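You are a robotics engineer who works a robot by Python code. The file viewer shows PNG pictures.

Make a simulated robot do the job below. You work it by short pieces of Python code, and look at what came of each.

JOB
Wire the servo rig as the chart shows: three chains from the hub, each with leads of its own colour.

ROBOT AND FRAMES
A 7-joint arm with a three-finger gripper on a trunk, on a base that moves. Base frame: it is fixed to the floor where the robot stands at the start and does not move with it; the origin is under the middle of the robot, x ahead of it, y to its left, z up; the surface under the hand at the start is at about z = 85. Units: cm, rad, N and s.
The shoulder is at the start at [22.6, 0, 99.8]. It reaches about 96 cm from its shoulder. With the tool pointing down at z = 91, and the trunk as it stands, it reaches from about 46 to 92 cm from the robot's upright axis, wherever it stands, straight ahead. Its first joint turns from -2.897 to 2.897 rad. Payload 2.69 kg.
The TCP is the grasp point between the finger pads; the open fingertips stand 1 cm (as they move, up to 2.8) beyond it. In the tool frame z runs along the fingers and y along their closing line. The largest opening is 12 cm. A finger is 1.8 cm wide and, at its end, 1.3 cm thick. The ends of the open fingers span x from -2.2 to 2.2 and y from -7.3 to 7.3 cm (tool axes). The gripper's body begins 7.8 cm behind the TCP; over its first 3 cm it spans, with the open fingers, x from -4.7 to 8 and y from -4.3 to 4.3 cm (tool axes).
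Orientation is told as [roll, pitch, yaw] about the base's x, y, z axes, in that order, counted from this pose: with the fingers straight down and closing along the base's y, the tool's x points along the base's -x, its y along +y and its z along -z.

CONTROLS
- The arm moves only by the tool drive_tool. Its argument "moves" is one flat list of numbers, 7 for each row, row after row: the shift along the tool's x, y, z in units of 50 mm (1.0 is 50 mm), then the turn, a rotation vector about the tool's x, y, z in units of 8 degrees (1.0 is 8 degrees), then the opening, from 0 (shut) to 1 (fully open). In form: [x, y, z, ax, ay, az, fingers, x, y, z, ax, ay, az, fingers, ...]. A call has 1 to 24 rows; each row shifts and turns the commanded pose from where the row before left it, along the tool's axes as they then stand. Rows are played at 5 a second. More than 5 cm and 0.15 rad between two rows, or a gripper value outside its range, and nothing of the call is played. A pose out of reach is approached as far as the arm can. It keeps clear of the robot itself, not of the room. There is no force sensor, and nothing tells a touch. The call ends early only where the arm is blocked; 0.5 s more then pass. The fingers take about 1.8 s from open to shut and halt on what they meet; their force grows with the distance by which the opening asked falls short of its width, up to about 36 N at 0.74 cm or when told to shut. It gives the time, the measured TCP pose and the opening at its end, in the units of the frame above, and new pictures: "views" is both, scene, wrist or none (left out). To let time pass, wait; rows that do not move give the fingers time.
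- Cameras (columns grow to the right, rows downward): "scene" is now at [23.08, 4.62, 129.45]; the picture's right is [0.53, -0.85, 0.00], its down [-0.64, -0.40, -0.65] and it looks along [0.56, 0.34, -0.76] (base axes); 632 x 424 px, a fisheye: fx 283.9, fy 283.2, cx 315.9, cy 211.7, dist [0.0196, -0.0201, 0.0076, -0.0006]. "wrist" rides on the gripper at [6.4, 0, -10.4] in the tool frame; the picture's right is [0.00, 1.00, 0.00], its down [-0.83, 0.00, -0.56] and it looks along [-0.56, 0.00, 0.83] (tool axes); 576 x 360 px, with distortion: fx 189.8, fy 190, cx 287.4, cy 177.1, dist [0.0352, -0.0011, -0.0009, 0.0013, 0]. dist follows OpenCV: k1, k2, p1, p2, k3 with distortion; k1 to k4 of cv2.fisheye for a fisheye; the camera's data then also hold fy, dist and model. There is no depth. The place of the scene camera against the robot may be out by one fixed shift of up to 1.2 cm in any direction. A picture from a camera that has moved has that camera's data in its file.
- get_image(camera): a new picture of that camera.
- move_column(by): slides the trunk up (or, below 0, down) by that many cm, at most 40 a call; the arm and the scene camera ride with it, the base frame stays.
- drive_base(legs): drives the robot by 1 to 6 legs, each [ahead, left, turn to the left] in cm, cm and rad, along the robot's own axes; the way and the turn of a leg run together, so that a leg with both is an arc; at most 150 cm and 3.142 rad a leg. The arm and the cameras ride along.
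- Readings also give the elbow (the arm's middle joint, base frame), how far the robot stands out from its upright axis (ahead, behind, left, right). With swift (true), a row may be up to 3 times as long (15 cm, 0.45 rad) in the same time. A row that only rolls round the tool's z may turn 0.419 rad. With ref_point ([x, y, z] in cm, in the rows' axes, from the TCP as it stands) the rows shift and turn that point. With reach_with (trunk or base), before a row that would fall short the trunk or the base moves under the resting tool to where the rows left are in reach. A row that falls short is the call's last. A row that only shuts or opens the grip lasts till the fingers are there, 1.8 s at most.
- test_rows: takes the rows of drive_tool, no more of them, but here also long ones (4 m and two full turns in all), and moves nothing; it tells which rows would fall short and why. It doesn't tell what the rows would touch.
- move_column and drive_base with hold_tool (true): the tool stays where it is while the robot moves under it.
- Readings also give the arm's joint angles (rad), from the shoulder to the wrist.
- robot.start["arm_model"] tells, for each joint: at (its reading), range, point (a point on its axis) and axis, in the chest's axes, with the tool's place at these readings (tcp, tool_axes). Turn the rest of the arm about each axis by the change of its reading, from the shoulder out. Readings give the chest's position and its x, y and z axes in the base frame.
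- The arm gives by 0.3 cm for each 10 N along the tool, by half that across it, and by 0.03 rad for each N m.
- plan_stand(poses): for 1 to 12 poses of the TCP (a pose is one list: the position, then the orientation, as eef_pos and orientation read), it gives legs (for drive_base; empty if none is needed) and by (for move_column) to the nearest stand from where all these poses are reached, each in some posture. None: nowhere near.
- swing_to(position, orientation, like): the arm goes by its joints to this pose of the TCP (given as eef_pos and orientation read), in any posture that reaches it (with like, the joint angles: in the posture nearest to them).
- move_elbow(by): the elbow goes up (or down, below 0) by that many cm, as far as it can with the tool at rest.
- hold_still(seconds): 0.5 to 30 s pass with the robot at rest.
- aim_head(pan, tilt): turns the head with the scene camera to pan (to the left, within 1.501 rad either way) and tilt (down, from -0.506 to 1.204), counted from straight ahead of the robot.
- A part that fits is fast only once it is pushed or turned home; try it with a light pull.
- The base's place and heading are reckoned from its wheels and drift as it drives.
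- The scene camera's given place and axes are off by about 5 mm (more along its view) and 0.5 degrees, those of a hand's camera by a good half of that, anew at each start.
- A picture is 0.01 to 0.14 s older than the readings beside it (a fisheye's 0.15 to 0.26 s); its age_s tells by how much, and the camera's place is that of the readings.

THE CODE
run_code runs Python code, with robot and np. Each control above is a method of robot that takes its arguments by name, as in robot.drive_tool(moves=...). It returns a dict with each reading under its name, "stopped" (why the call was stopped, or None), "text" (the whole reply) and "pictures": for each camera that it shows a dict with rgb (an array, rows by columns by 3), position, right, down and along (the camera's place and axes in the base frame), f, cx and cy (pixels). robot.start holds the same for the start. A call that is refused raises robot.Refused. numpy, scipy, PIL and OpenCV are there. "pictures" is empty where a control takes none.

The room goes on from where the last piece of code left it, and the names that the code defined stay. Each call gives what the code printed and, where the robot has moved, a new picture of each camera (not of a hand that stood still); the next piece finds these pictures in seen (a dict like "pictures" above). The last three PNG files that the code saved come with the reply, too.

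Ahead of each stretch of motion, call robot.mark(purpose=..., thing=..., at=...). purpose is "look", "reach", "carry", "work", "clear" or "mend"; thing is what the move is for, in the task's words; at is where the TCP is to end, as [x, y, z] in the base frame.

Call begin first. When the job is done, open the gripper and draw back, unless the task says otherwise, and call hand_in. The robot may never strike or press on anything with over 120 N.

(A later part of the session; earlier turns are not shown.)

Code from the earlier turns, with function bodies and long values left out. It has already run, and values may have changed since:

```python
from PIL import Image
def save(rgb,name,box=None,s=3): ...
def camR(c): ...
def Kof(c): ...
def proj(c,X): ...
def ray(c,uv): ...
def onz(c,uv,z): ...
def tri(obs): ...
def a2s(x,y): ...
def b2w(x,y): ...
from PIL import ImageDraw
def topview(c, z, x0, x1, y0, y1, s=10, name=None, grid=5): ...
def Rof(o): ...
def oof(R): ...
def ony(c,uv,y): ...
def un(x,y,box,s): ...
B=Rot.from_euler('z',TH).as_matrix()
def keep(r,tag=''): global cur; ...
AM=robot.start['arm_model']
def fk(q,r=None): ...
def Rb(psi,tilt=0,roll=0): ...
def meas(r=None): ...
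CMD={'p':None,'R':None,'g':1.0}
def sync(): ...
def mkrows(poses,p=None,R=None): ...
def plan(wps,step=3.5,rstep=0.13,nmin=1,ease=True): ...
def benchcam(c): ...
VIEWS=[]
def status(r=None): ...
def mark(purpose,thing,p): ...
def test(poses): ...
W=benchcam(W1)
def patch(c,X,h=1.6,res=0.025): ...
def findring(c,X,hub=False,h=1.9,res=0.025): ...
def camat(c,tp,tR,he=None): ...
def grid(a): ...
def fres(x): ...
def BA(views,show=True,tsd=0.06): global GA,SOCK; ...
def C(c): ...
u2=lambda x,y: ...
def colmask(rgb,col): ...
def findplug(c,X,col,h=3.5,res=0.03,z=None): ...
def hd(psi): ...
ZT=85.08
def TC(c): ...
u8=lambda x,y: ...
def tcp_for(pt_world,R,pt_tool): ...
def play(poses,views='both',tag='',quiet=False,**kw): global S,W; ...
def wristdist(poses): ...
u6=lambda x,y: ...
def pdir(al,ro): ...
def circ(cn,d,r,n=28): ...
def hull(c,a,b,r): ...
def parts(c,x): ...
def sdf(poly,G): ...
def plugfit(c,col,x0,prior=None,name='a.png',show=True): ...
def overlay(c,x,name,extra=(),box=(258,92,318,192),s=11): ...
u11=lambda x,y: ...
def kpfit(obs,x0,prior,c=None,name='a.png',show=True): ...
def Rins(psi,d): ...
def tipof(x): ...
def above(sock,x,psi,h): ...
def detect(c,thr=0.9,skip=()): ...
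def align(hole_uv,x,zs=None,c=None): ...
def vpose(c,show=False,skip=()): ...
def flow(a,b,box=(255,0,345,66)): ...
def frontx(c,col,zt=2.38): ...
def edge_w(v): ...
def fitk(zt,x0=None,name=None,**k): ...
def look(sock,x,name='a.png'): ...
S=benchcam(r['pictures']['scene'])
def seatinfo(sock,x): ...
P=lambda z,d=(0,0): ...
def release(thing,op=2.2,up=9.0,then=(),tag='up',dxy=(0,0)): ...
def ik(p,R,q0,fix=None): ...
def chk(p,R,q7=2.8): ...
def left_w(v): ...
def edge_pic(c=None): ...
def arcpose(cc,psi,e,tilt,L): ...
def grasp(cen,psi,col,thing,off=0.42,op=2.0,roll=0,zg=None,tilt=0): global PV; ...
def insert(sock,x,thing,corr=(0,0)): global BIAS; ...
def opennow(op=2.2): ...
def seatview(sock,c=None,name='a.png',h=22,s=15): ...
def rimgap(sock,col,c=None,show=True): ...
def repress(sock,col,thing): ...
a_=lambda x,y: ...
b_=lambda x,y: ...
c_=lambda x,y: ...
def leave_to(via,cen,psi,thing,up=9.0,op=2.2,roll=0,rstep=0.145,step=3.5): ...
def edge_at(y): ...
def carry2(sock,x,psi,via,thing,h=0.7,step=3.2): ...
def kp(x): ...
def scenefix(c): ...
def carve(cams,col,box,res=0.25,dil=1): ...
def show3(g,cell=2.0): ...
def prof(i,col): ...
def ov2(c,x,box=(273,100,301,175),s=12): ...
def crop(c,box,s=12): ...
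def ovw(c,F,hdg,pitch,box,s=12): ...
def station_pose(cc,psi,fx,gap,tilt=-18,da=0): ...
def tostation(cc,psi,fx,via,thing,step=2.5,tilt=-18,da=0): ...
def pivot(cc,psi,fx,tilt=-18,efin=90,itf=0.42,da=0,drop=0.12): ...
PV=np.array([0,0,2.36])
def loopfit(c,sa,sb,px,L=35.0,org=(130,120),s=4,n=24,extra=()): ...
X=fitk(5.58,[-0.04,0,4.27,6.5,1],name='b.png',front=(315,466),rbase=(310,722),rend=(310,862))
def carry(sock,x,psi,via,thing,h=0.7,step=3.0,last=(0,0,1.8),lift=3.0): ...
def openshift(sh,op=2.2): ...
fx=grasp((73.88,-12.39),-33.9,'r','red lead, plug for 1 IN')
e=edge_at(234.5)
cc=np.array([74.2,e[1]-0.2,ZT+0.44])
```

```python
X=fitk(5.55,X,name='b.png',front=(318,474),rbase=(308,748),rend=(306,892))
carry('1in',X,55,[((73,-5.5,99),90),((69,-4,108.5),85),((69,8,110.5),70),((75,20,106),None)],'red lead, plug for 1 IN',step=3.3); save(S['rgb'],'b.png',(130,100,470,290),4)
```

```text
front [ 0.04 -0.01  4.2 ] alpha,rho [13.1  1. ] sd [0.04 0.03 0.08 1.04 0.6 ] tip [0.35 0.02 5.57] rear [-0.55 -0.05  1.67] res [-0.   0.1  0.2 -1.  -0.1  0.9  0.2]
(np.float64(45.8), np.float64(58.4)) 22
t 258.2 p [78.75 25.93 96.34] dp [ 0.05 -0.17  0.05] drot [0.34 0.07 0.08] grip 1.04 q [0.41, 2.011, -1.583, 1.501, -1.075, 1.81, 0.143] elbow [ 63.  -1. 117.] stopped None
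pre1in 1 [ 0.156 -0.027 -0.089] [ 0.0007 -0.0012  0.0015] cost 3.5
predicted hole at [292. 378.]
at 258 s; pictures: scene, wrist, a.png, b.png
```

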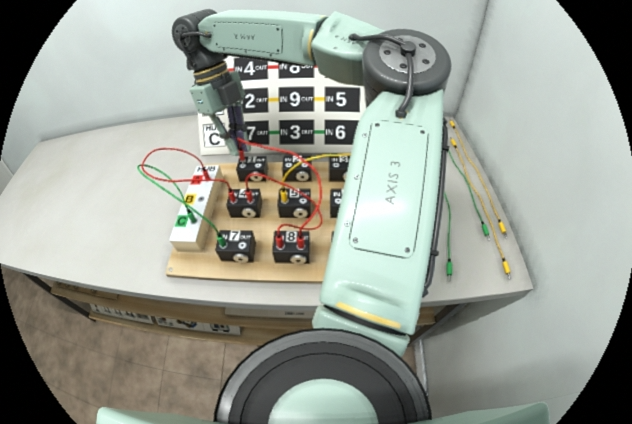

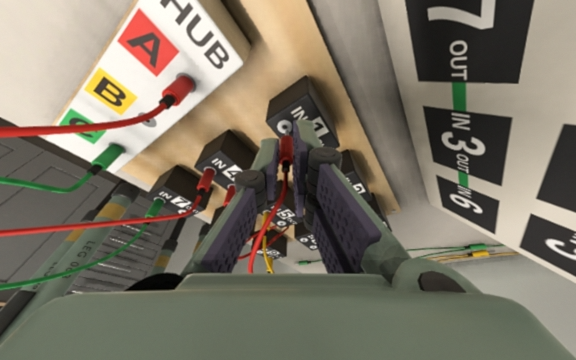

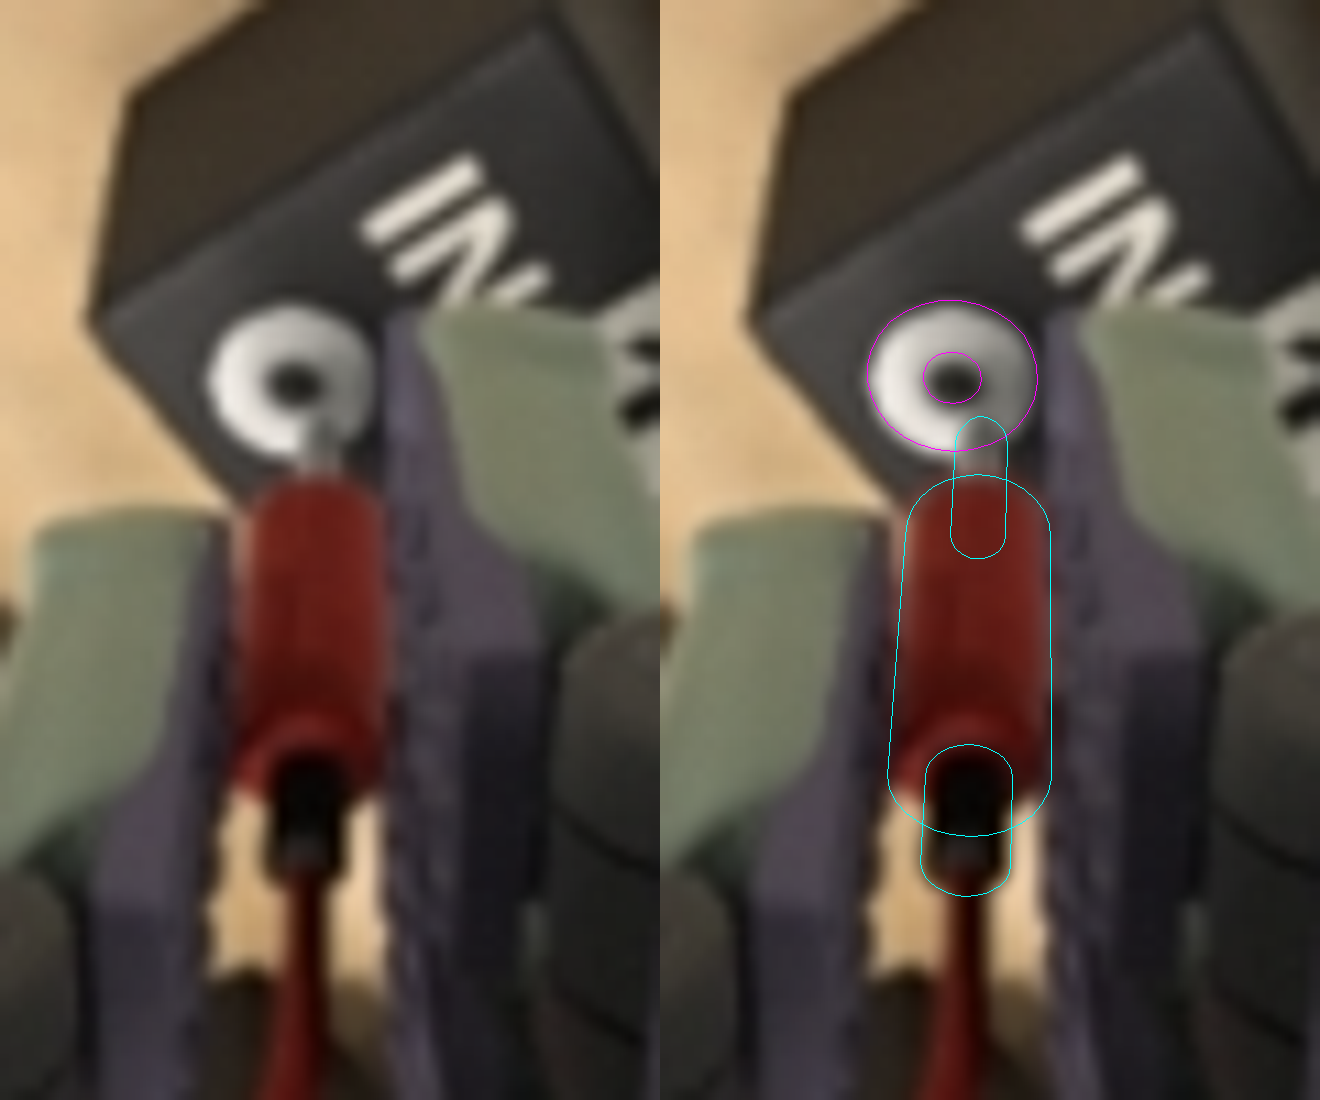

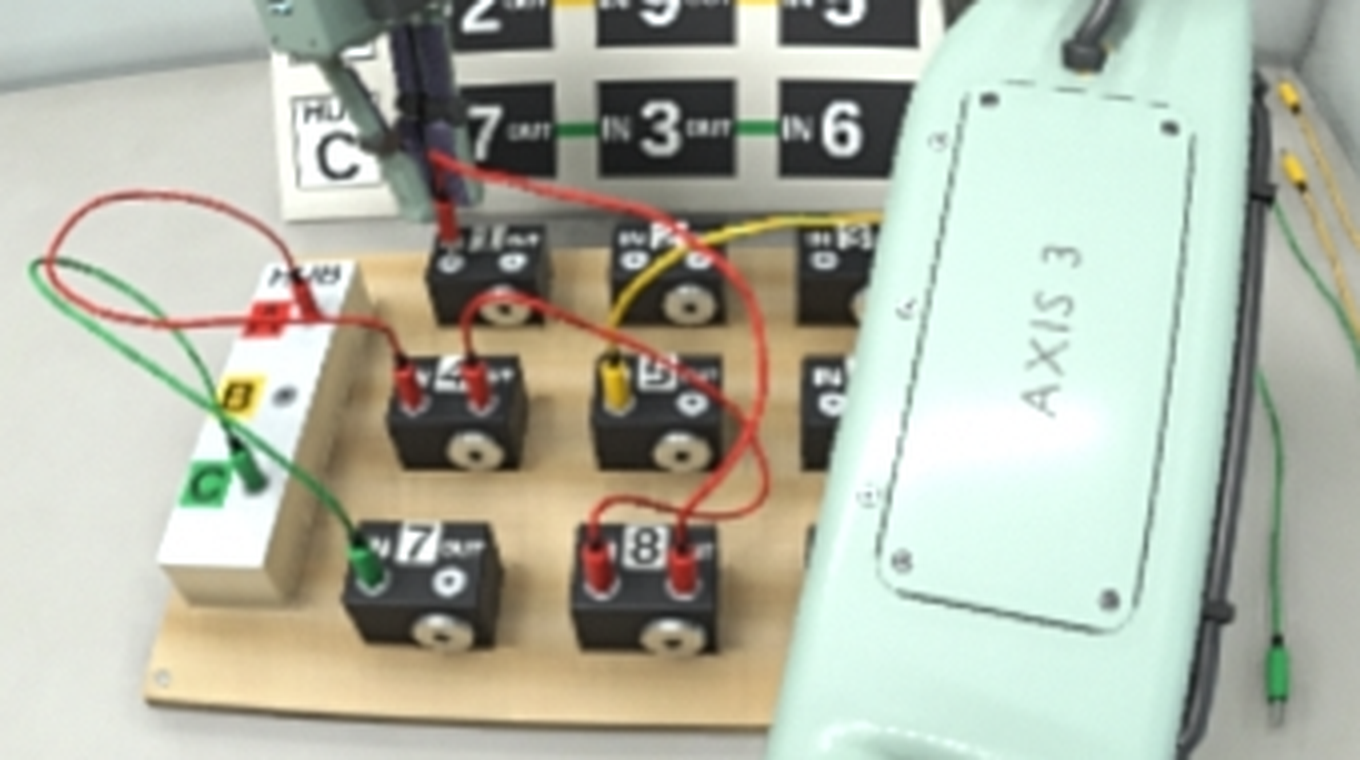

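```python
insert('1in',X,'red lead, plug into 1 IN',corr=(-0.016,-0.05)); rimgap('1in','r'); rimgap('A','r'); rimgap('4in','r'); rimgap('7in','g'); rimgap('C','g')
def band(v=None):
    v=v or W; print(np.asarray(v['rgb'],float)[128:141,286:289].mean(1)[:,2].round().astype(int))
band()
```

```text
move [-0.21  0.12 -0.66] lean [-0.2  0.3]
tip rel [ 0.11  0.16 -0.43] lag 0.13
t 260.4 p [78.72 26.43 94.63] dp [0.23 0.21 1.19] drot [-0.05  0.07  0.13] grip 1.04 q [0.403, 1.99, -1.602, 1.524, -1.1, 1.782, 0.159] elbow [ 63.  -0. 116.] stopped None
tip rel [ 0.18  0.21 -1.03] G [13 12 16 29 34 25 16 15 14 13 13 14 15 16]
press N 38
in2 2 [ 0.143 -0.119 -0.065] [-0.0004 -0.0018  0.002 ] cost 4.4
predicted hole at [315. 536.]
rise at pull 0.046 0.01
1in pull rim height 0.1 lo,hi 2 55
A pull rim height 0.14 lo,hi 5 95
4in pull rim height 0.22 lo,hi 4 74
7in pull rim height 0.2 lo,hi -3 50
C pull rim height 0.16 lo,hi -4 59
[21 17 12 10 16 33 35 23 14 13 11 11 10]
at 261 s; pictures: scene, wrist, a.png
```

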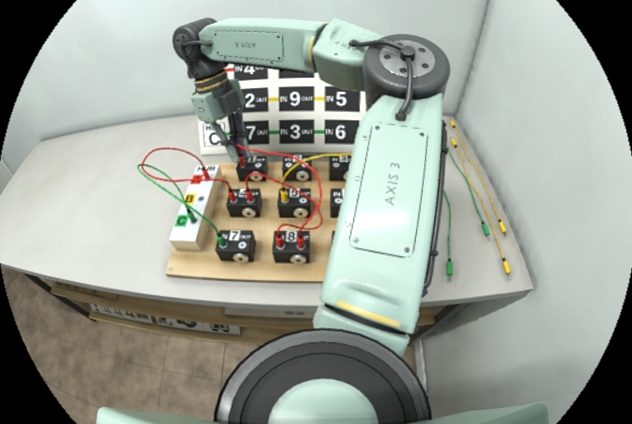

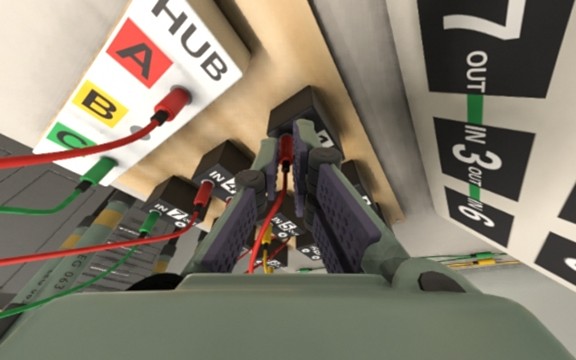

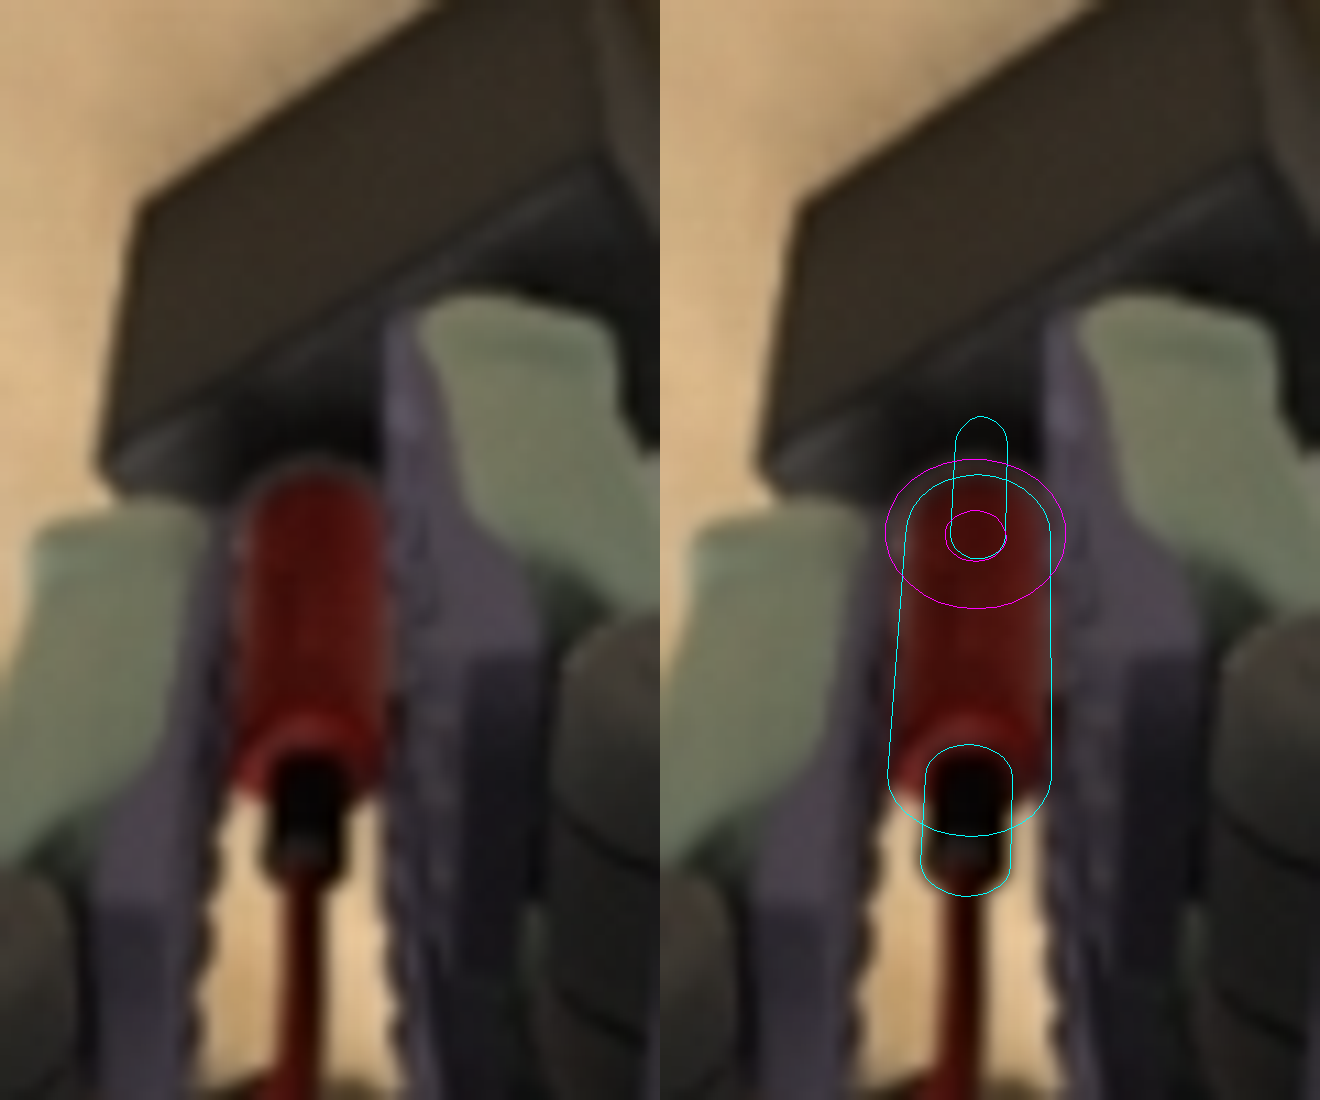

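```python
def seats(keys,c=None,name='a.png',h=17,s=9):
    ims=[seatview(k,c,name=None,h=h,s=s) for k in keys]; w,hh=ims[0].size; n=(len(ims)+1)//2
    out=Image.new('RGB',(w*2,hh*n))
    for i,im in enumerate(ims): ImageDraw.Draw(im).text((4,4),keys[i],fill=(255,255,255)); out.paste(im,((i%2)*w,(i//2)*hh))
    out.save(name)
seats(['A','C','4in','7in','1in','5in'],h=19)
for i in (95,99,100,109): print(i,VIEWS[i]['tag'],VIEWS[i]['tp'].round(1))
print([(i,v['tag']) for i,v in enumerate(VIEWS)][100:])
```

```text
95 pre [ 85.4 -13.6  92.1]
99 st0 [73.8 -3.7 88.8]
100 pv [73.9 -1.6 90.6]
109 st0 [74.2 -4.2 88.8]
[(100, 'pv'), (101, 'pre5in'), (102, 'in1'), (103, 'in2'), (104, 'pull'), (105, 'open'), (106, 'pre'), (107, 'at'), (108, 'grip'), (109, 'st0'), (110, 'pv'), (111, 'pre8out'), (112, 'in1'), (113, 'in2'), (114, 'pull'), (115, 'pre'), (116, 'at'), (117, 'grip'), (118, 'st0'), (119, 'pv'), (120, 'pre1in'), (121, 'in1'), (122, 'in2'), (123, 'pull')]
at 261 s; pictures: a.png
```

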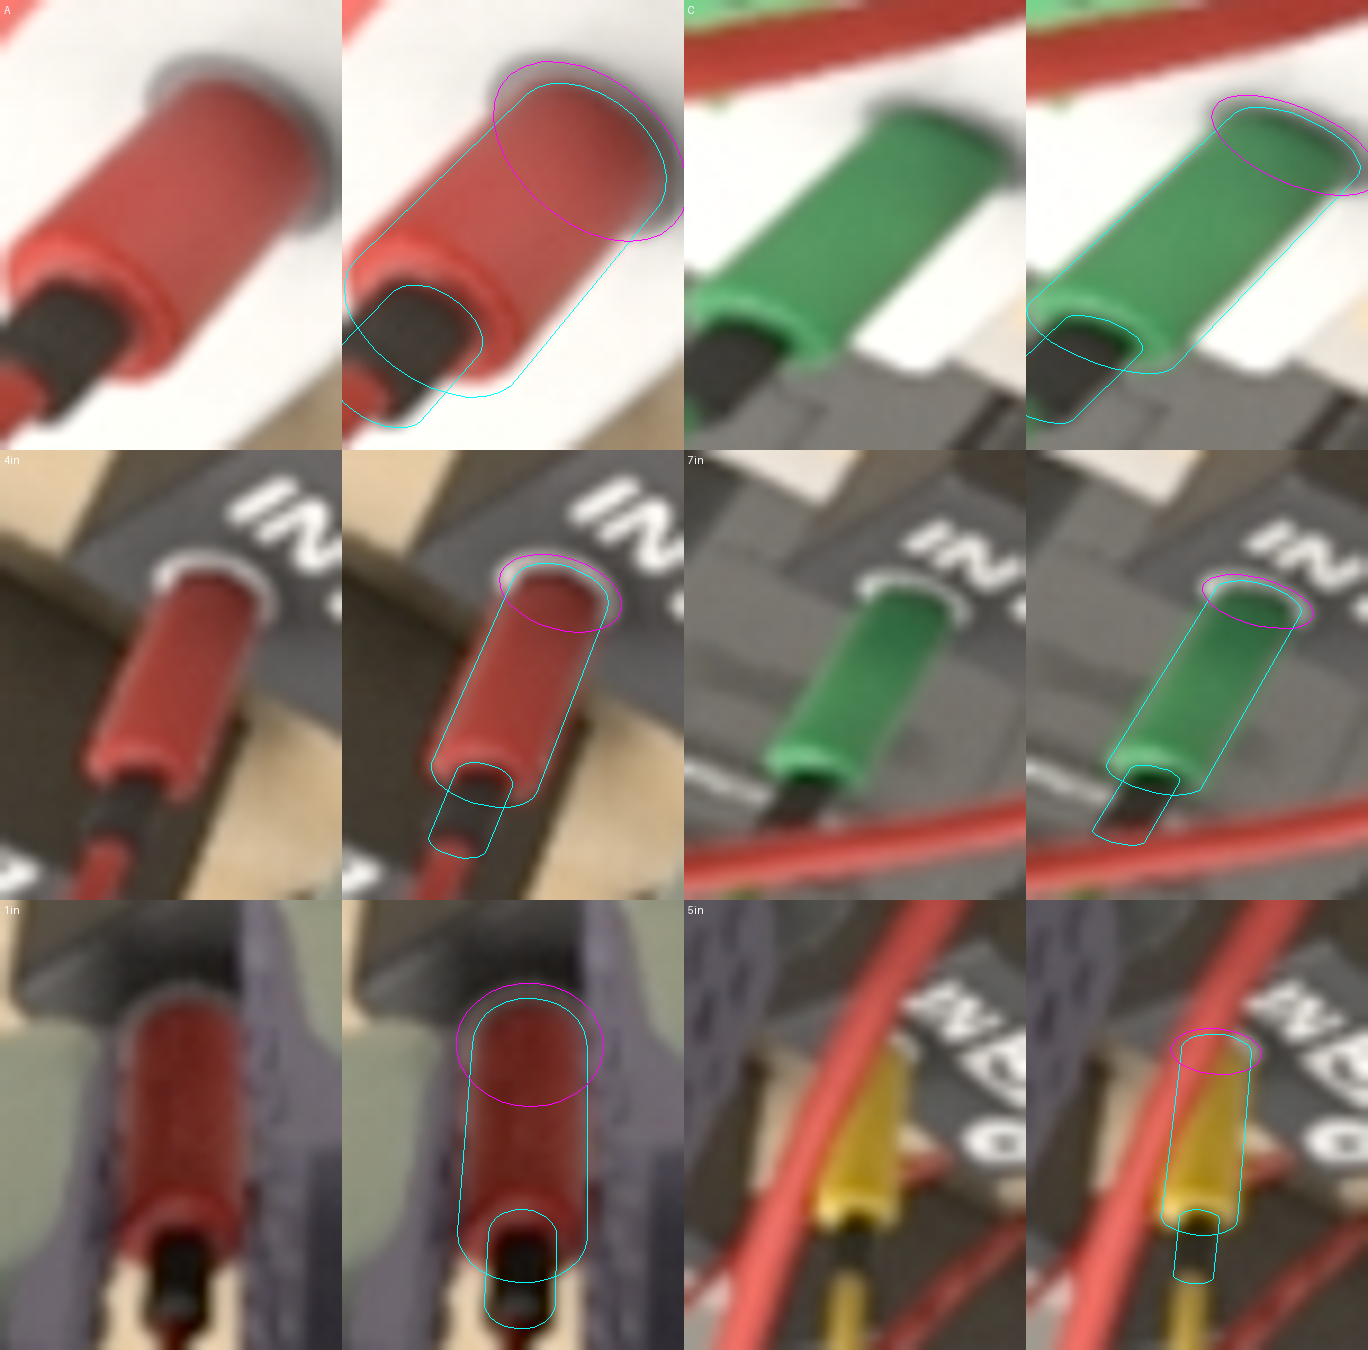

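```python
a=topview(C(VIEWS[115]),85.62,48,82,-40,-10,s=22); b=topview(C(VIEWS[106]),85.62,48,82,-40,-10,s=22)
Image.fromarray(np.hstack([np.array(a),np.array(b)])).save('a.png')
Sf=scenefix(S); topview(Sf,85.62,48,110,-40,-5,s=14,name='b.png')
```

```text
at 261 s; pictures: a.png, b.png
```

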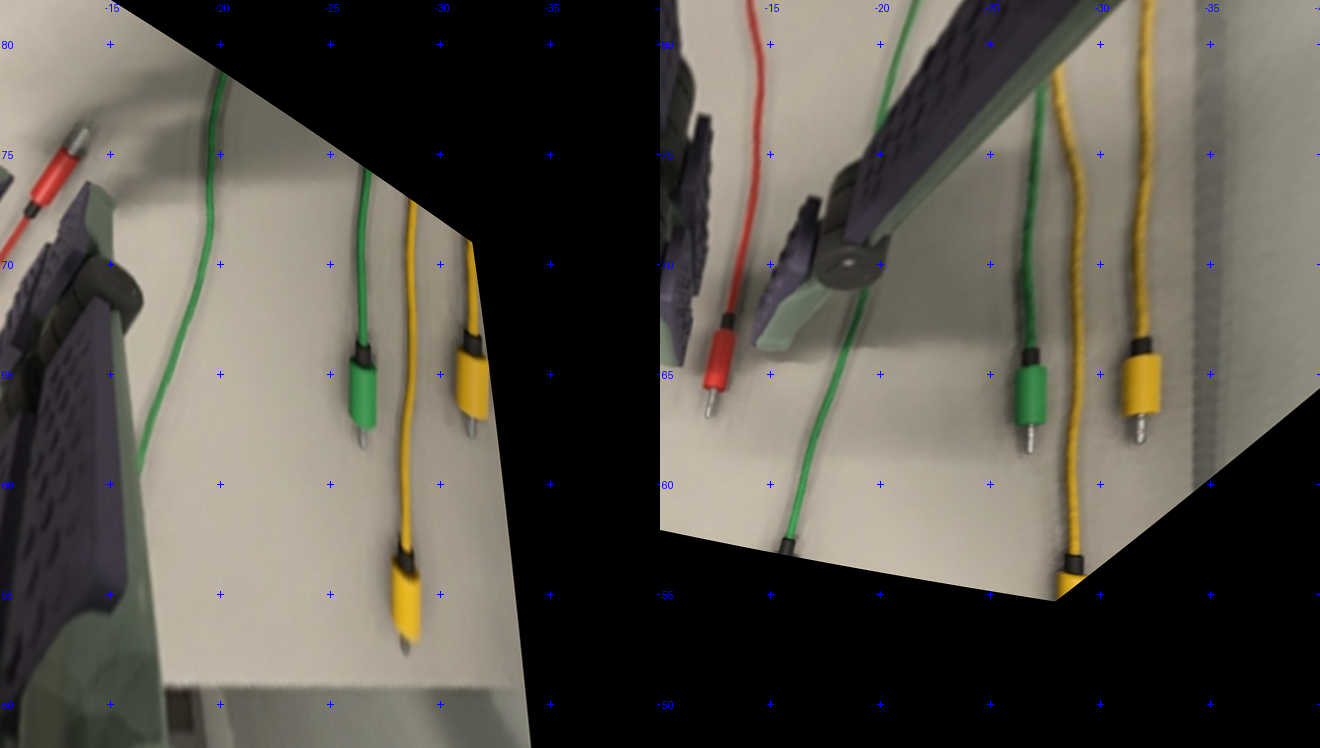

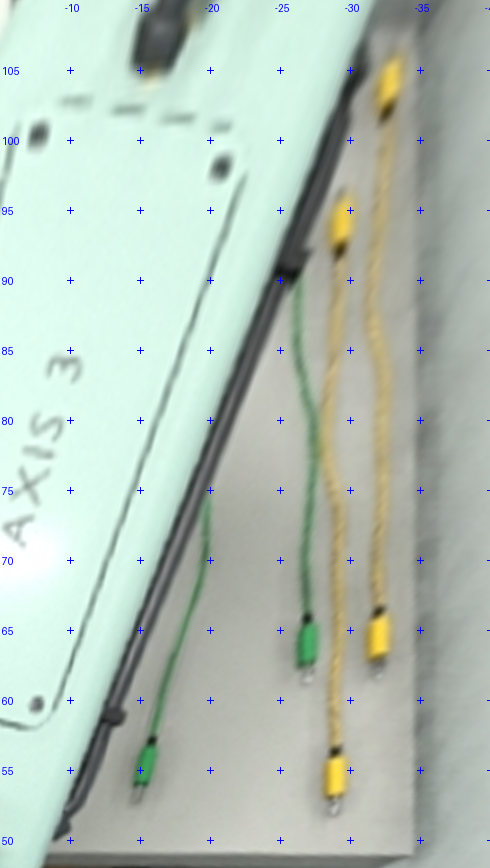

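```python
print(AM['range'])
def chk2(cen,psi,roll,q2s=(1.7,1.85,2.0),q0=(1.9,1.8,-1.3,2.0,-1.26,1.68,-2.8),tilt=0):
    R=Rb(psi,tilt,roll); p=tcp_for([cen[0],cen[1],85.61],R,[0.42,0,2.36])
    for q2 in q2s:
        q,e=ik(p,R,np.array(q0),(1,q2)); P,_=fk(q); P=P@B
        print(cen,psi,roll,q.round(2),round(e,2),'elbow',P[3].round(0),'wrist',P[5].round(0))
for psi,roll in ((179,0),(168,-8),(162,-8)): chk2((54.5,-28.7),psi,roll)
for psi,roll in ((179,-10),(170,-10)): chk2((64.4,-31.9),psi,roll)
```

```text
[[-2.86234, 2.86234], [-1.15192, 2.16421], [-2.56563, 2.56563], [0.03491, 2.56563], [-2.86234, 2.86234], [-2.00713, 2.00713], [-3.00197, 3.00197]]
(54.5, -28.7) 179 0 [ 1.98  1.62 -1.33  2.02 -1.45  1.77 -3.  ] 2.81 elbow [ 20. -25. 104.] wrist [ 56. -26. 112.]
(54.5, -28.7) 179 0 [ 2.    1.73 -1.4   2.03 -1.39  1.67 -3.  ] 3.16 elbow [ 20. -24. 108.] wrist [ 56. -26. 111.]
(54.5, -28.7) 179 0 [ 2.02  1.83 -1.46  2.05 -1.34  1.56 -3.  ] 3.6 elbow [ 20. -24. 111.] wrist [ 56. -26. 111.]
(54.5, -28.7) 168 -8 [ 2.01  1.7  -1.38  2.06 -1.5   1.71 -2.87] 0.0 elbow [ 20. -25. 107.] wrist [ 56. -25. 111.]
(54.5, -28.7) 168 -8 [ 2.03  1.85 -1.47  2.06 -1.41  1.56 -2.89] 0.0 elbow [ 20. -23. 112.] wrist [ 56. -25. 111.]
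(54.5, -28.7) 168 -8 [ 2.04  2.   -1.56  2.06 -1.32  1.41 -2.92] 0.0 elbow [ 20. -22. 117.] wrist [ 56. -25. 111.]
(54.5, -28.7) 162 -8 [ 2.    1.7  -1.39  2.05 -1.5   1.73 -2.77] 0.0 elbow [ 20. -25. 107.] wrist [ 56. -25. 111.]
(54.5, -28.7) 162 -8 [ 2.02  1.85 -1.47  2.05 -1.41  1.58 -2.79] 0.0 elbow [ 20. -23. 112.] wrist [ 56. -25. 111.]
(54.5, -28.7) 162 -8 [ 2.03  2.   -1.56  2.05 -1.32  1.43 -2.82] 0.0 elbow [ 20. -22. 117.] wrist [ 56. -25. 111.]
(64.4, -31.9) 179 -10 [ 1.74  1.71 -1.44  1.83 -1.6   1.69 -3.  ] 1.49 elbow [ 29. -26. 107.] wrist [ 65. -26. 111.]
(64.4, -31.9) 179 -10 [ 1.75  1.83 -1.53  1.83 -1.51  1.56 -3.  ] 1.54 elbow [ 29. -26. 111.] wrist [ 65. -26. 111.]
(64.4, -31.9) 179 -10 [ 1.75  1.95 -1.62  1.84 -1.42  1.45 -3.  ] 1.8 elbow [ 29. -24. 115.] wrist [ 65. -26. 111.]
(64.4, -31.9) 170 -10 [ 1.72  1.7  -1.43  1.77 -1.59  1.72 -2.92] 0.0 elbow [ 30. -27. 107.] wrist [ 66. -28. 111.]
(64.4, -31.9) 170 -10 [ 1.74  1.85 -1.55  1.77 -1.46  1.57 -2.93] 0.0 elbow [ 29. -25. 112.] wrist [ 66. -28. 111.]
(64.4, -31.9) 170 -10 [ 1.73  2.   -1.68  1.77 -1.34  1.42 -2.95] 0.0 elbow [ 30. -24. 116.] wrist [ 66. -28. 111.]
at 261 s; pictures: none, as the robot has not moved
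```

```python
leave_to([((78.3,25,104),58,-8),((74,12,109),85,0),((63,-13,105.5),130,0,-3)],(54.5,-28.7),163,'yellow lead, plug for 2 IN',roll=-4,op=2.7,step=4.0)
print(findplug(C(W),(54.5,-28.7,85.62),'y')); save(S['rgb'],'b.png',(130,100,470,290),4)
```

```text
22 (np.float64(45.5), np.float64(58.2))
t 266.8 p [ 55.07 -28.42  92.1 ] dp [0.09 0.13 0.11] drot [ 0.07  0.29 -0.01] grip 2.72 q [2.0, 1.754, -1.325, 1.977, -1.37, 1.745, -2.833] elbow [ 20. -24. 110.] stopped None
(array([ 54.68542718, -28.82672816,  85.62      ]), np.float64(178.83267198548785), np.float64(2.642424014349703), np.float64(1.0289970763004035))
at 267 s; pictures: scene, wrist, a.png, b.png
```

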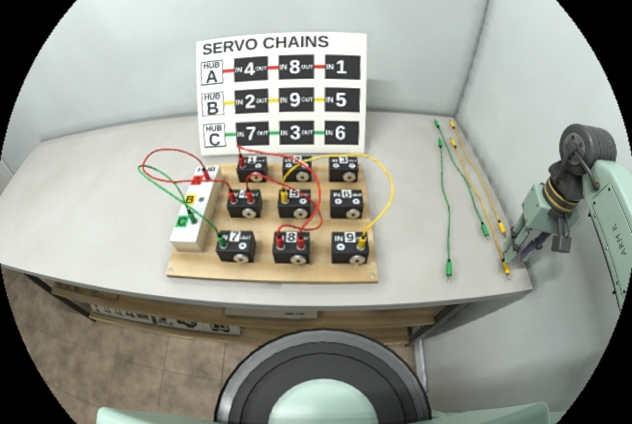

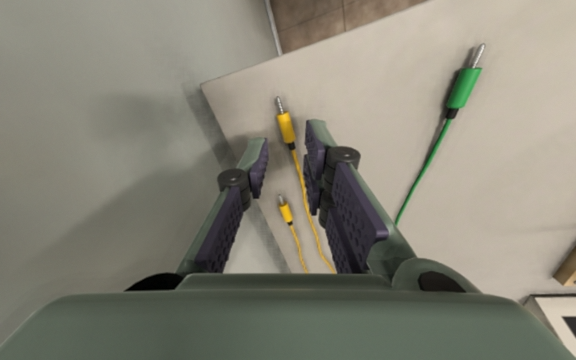

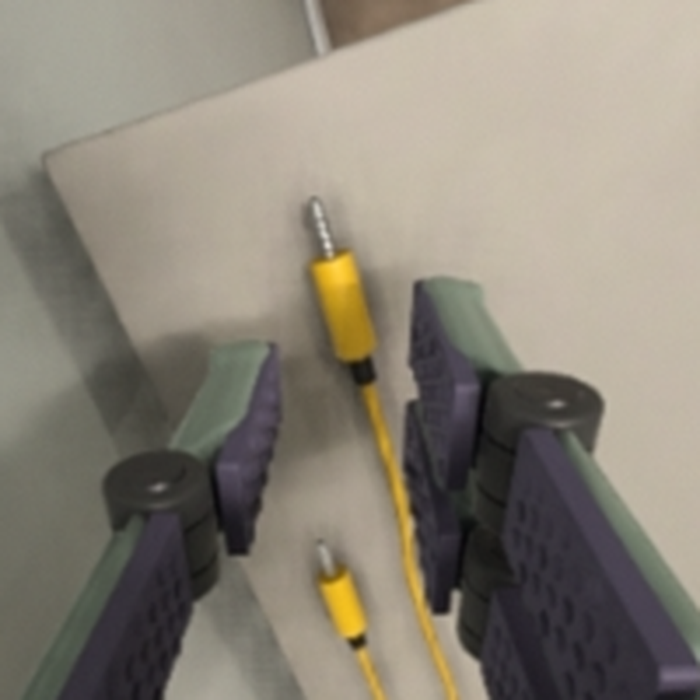

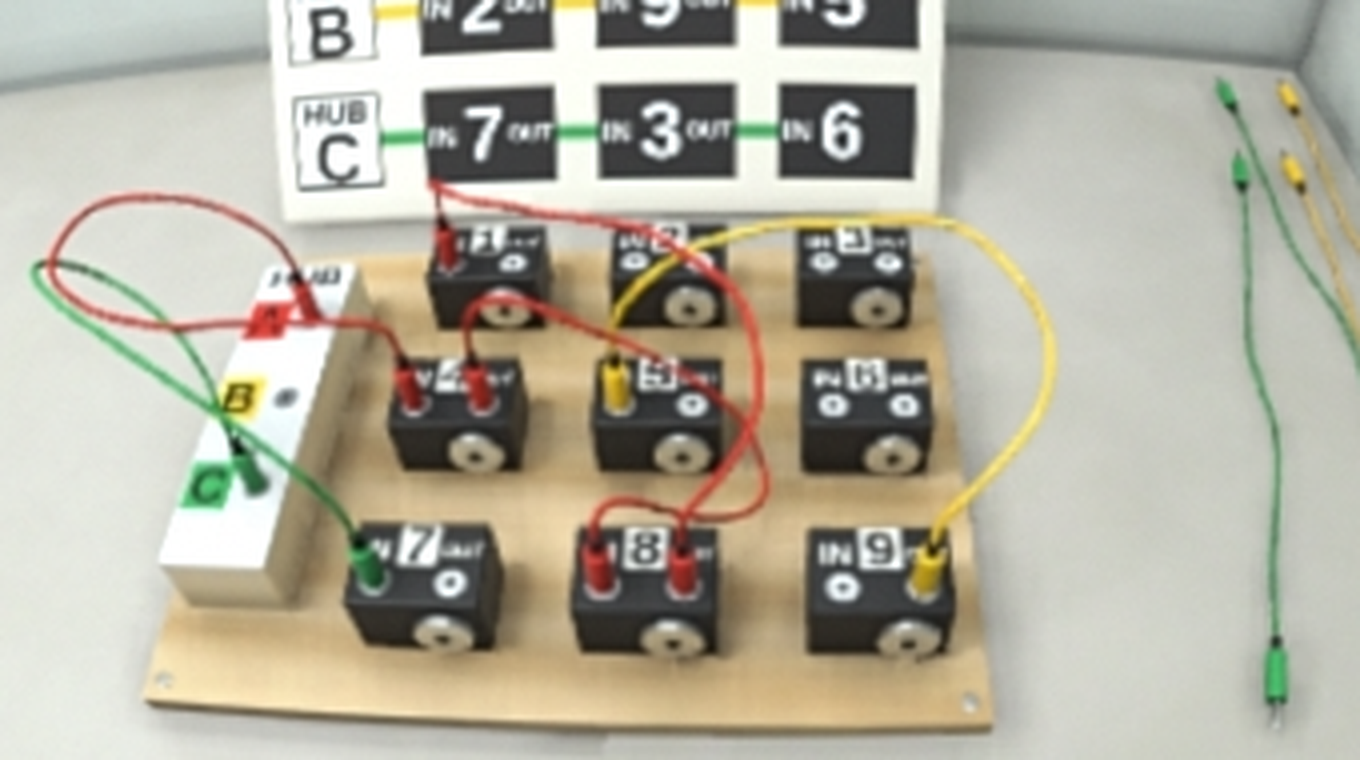

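```python
fx=grasp((54.69,-28.83),167,'y','yellow lead, plug for 2 IN',roll=-4,zg=88.03,op=2.7,off=0.45)
PV[2]+=0.06; fx=frontx(W,'y',PV[2]); print(fx,PV)
overlay(W,[fx-0.05,-0.03,PV[2],90,0],'b.png')
```

```text
t 268.0 p [ 55.   -28.85  88.14] dp [-0.17 -0.08  0.12] drot [ 0.18 -0.09  0.3 ] grip 2.72 q [2.011, 1.696, -1.389, 2.005, -1.449, 1.696, -2.901] elbow [ 20. -24. 107.] stopped None
t 269.3 p [ 55.22 -28.89  88.19] dp [-0.06 -0.12  0.25] drot [ 0.18 -0.09  0.3 ] grip 1.05 q [2.007, 1.698, -1.389, 2.004, -1.449, 1.696, -2.899] elbow [ 20. -24. 107.] stopped None
front x 1.94 TCP z 88.19
1.9224244120141272 [0.         0.         2.58574884]
at 269 s; pictures: scene, wrist, a.png, b.png
```

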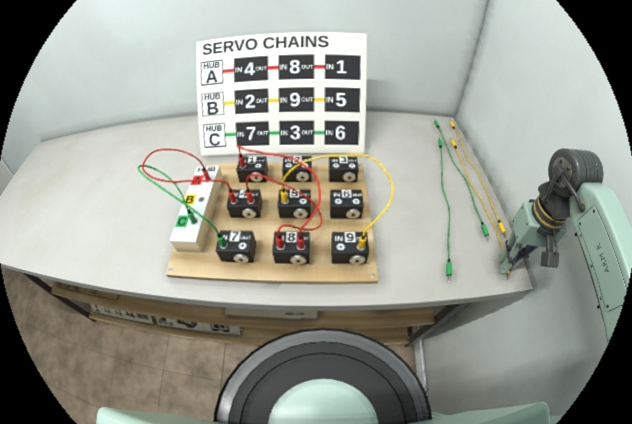

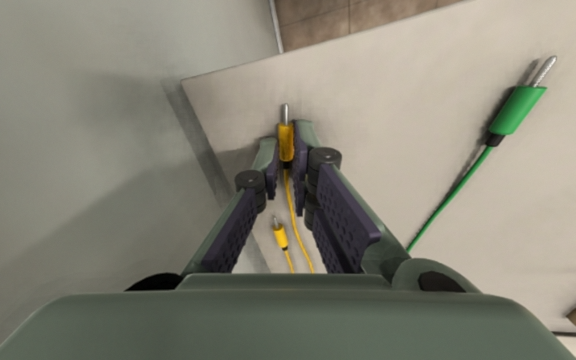

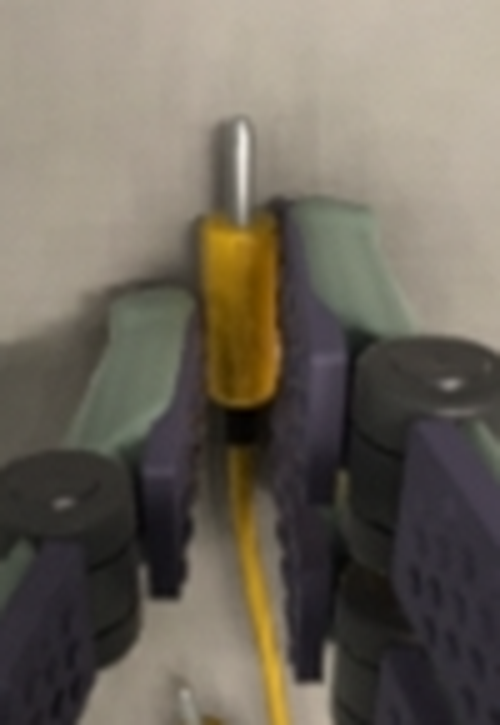

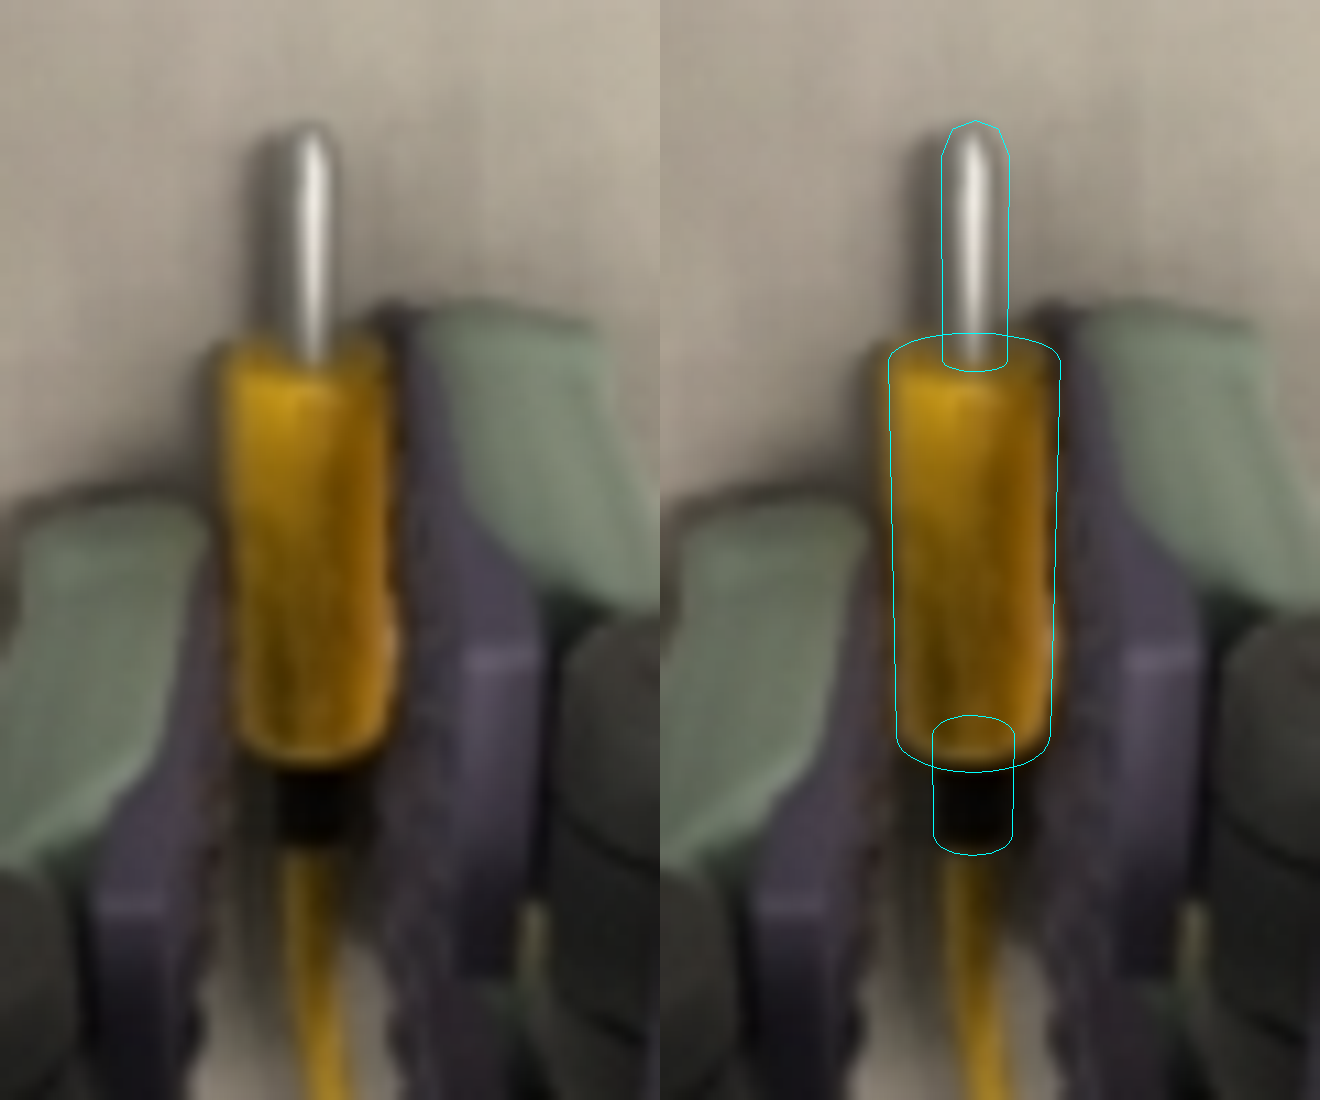

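```python
PV=np.array([0,0,2.48]); cc=np.array([74.2,-1.45,ZT+0.45])
tostation(cc,90,1.96,[((55.6,-28.5,91.5),165,0,-4),((60.5,-21,96),145,0,-2),((70,-13,94.5),114,-6),((74.6,-8.5,91.3),95,-14)],'yellow lead, plug for 2 IN',step=3.0)
fx=frontx(W,'y',PV[2]); print(fx); overlay(W,[fx-0.05,-0.03,PV[2],90,0],'a.png')
```

```text
16 (np.float64(44.0), np.float64(46.0))
t 272.9 p [74.08 -4.3  89.04] dp [-0.16 -0.04  0.17] drot [ 0.06  0.18 -0.16] grip 1.05 q [1.201, 1.922, -1.529, 2.032, -1.449, 1.681, -0.756] elbow [ 47. -21. 114.] stopped None
tip centre [74.03 -2.03 85.7 ] [74.2  -1.45 85.53] edge in picture [74.03 -1.38 86.15]
1.9450532011009019
at 273 s; pictures: scene, wrist, b.png, a.png
```

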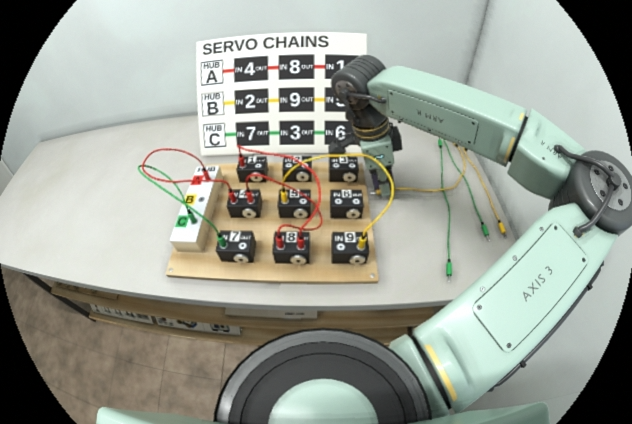

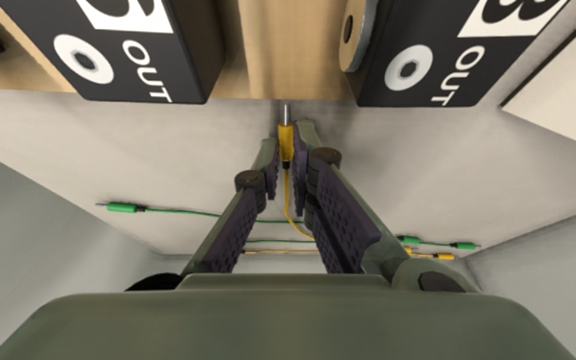

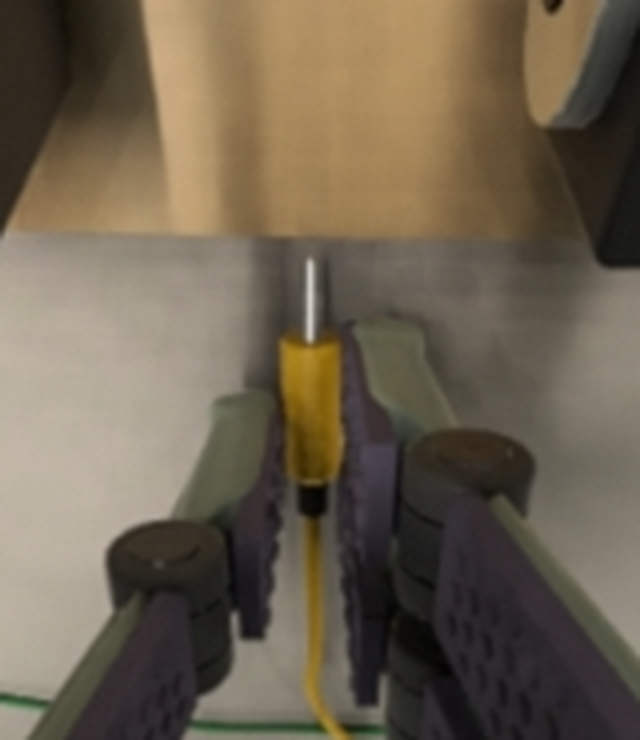

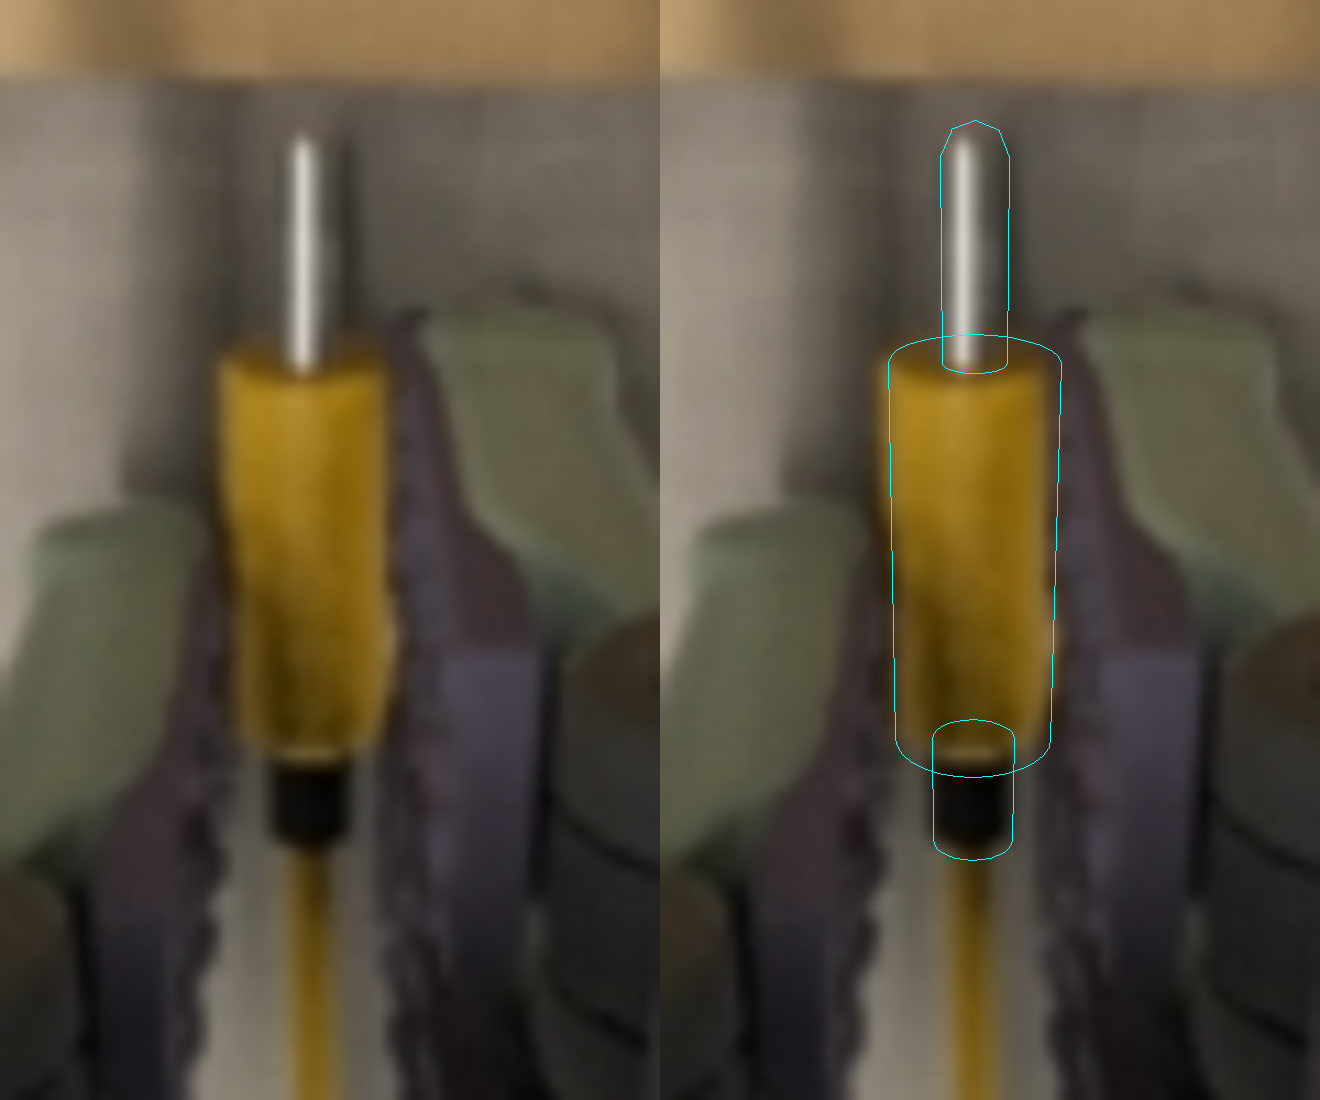

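```python
e=edge_at(237.5); print(e)
cc=np.array([74.15,e[1]-0.2,ZT+0.44]); zt=pivot(cc,90,fx,itf=0.38); overlay(W,X,'a.png')
```

```text
[74.03672427 -1.42791458 86.15      ]
t 275.2 p [74.15 -1.76 91.2 ] dp [ 0.   -0.13  0.32] drot [-0.51 -0.75  0.12] grip 0.54 q [1.274, 1.827, -1.395, 1.972, -1.281, 1.632, -0.838] elbow [ 45. -23. 112.] stopped None
tip z in tool 6.09 tip x 0.13
at 275 s; pictures: scene, wrist, a.png
```

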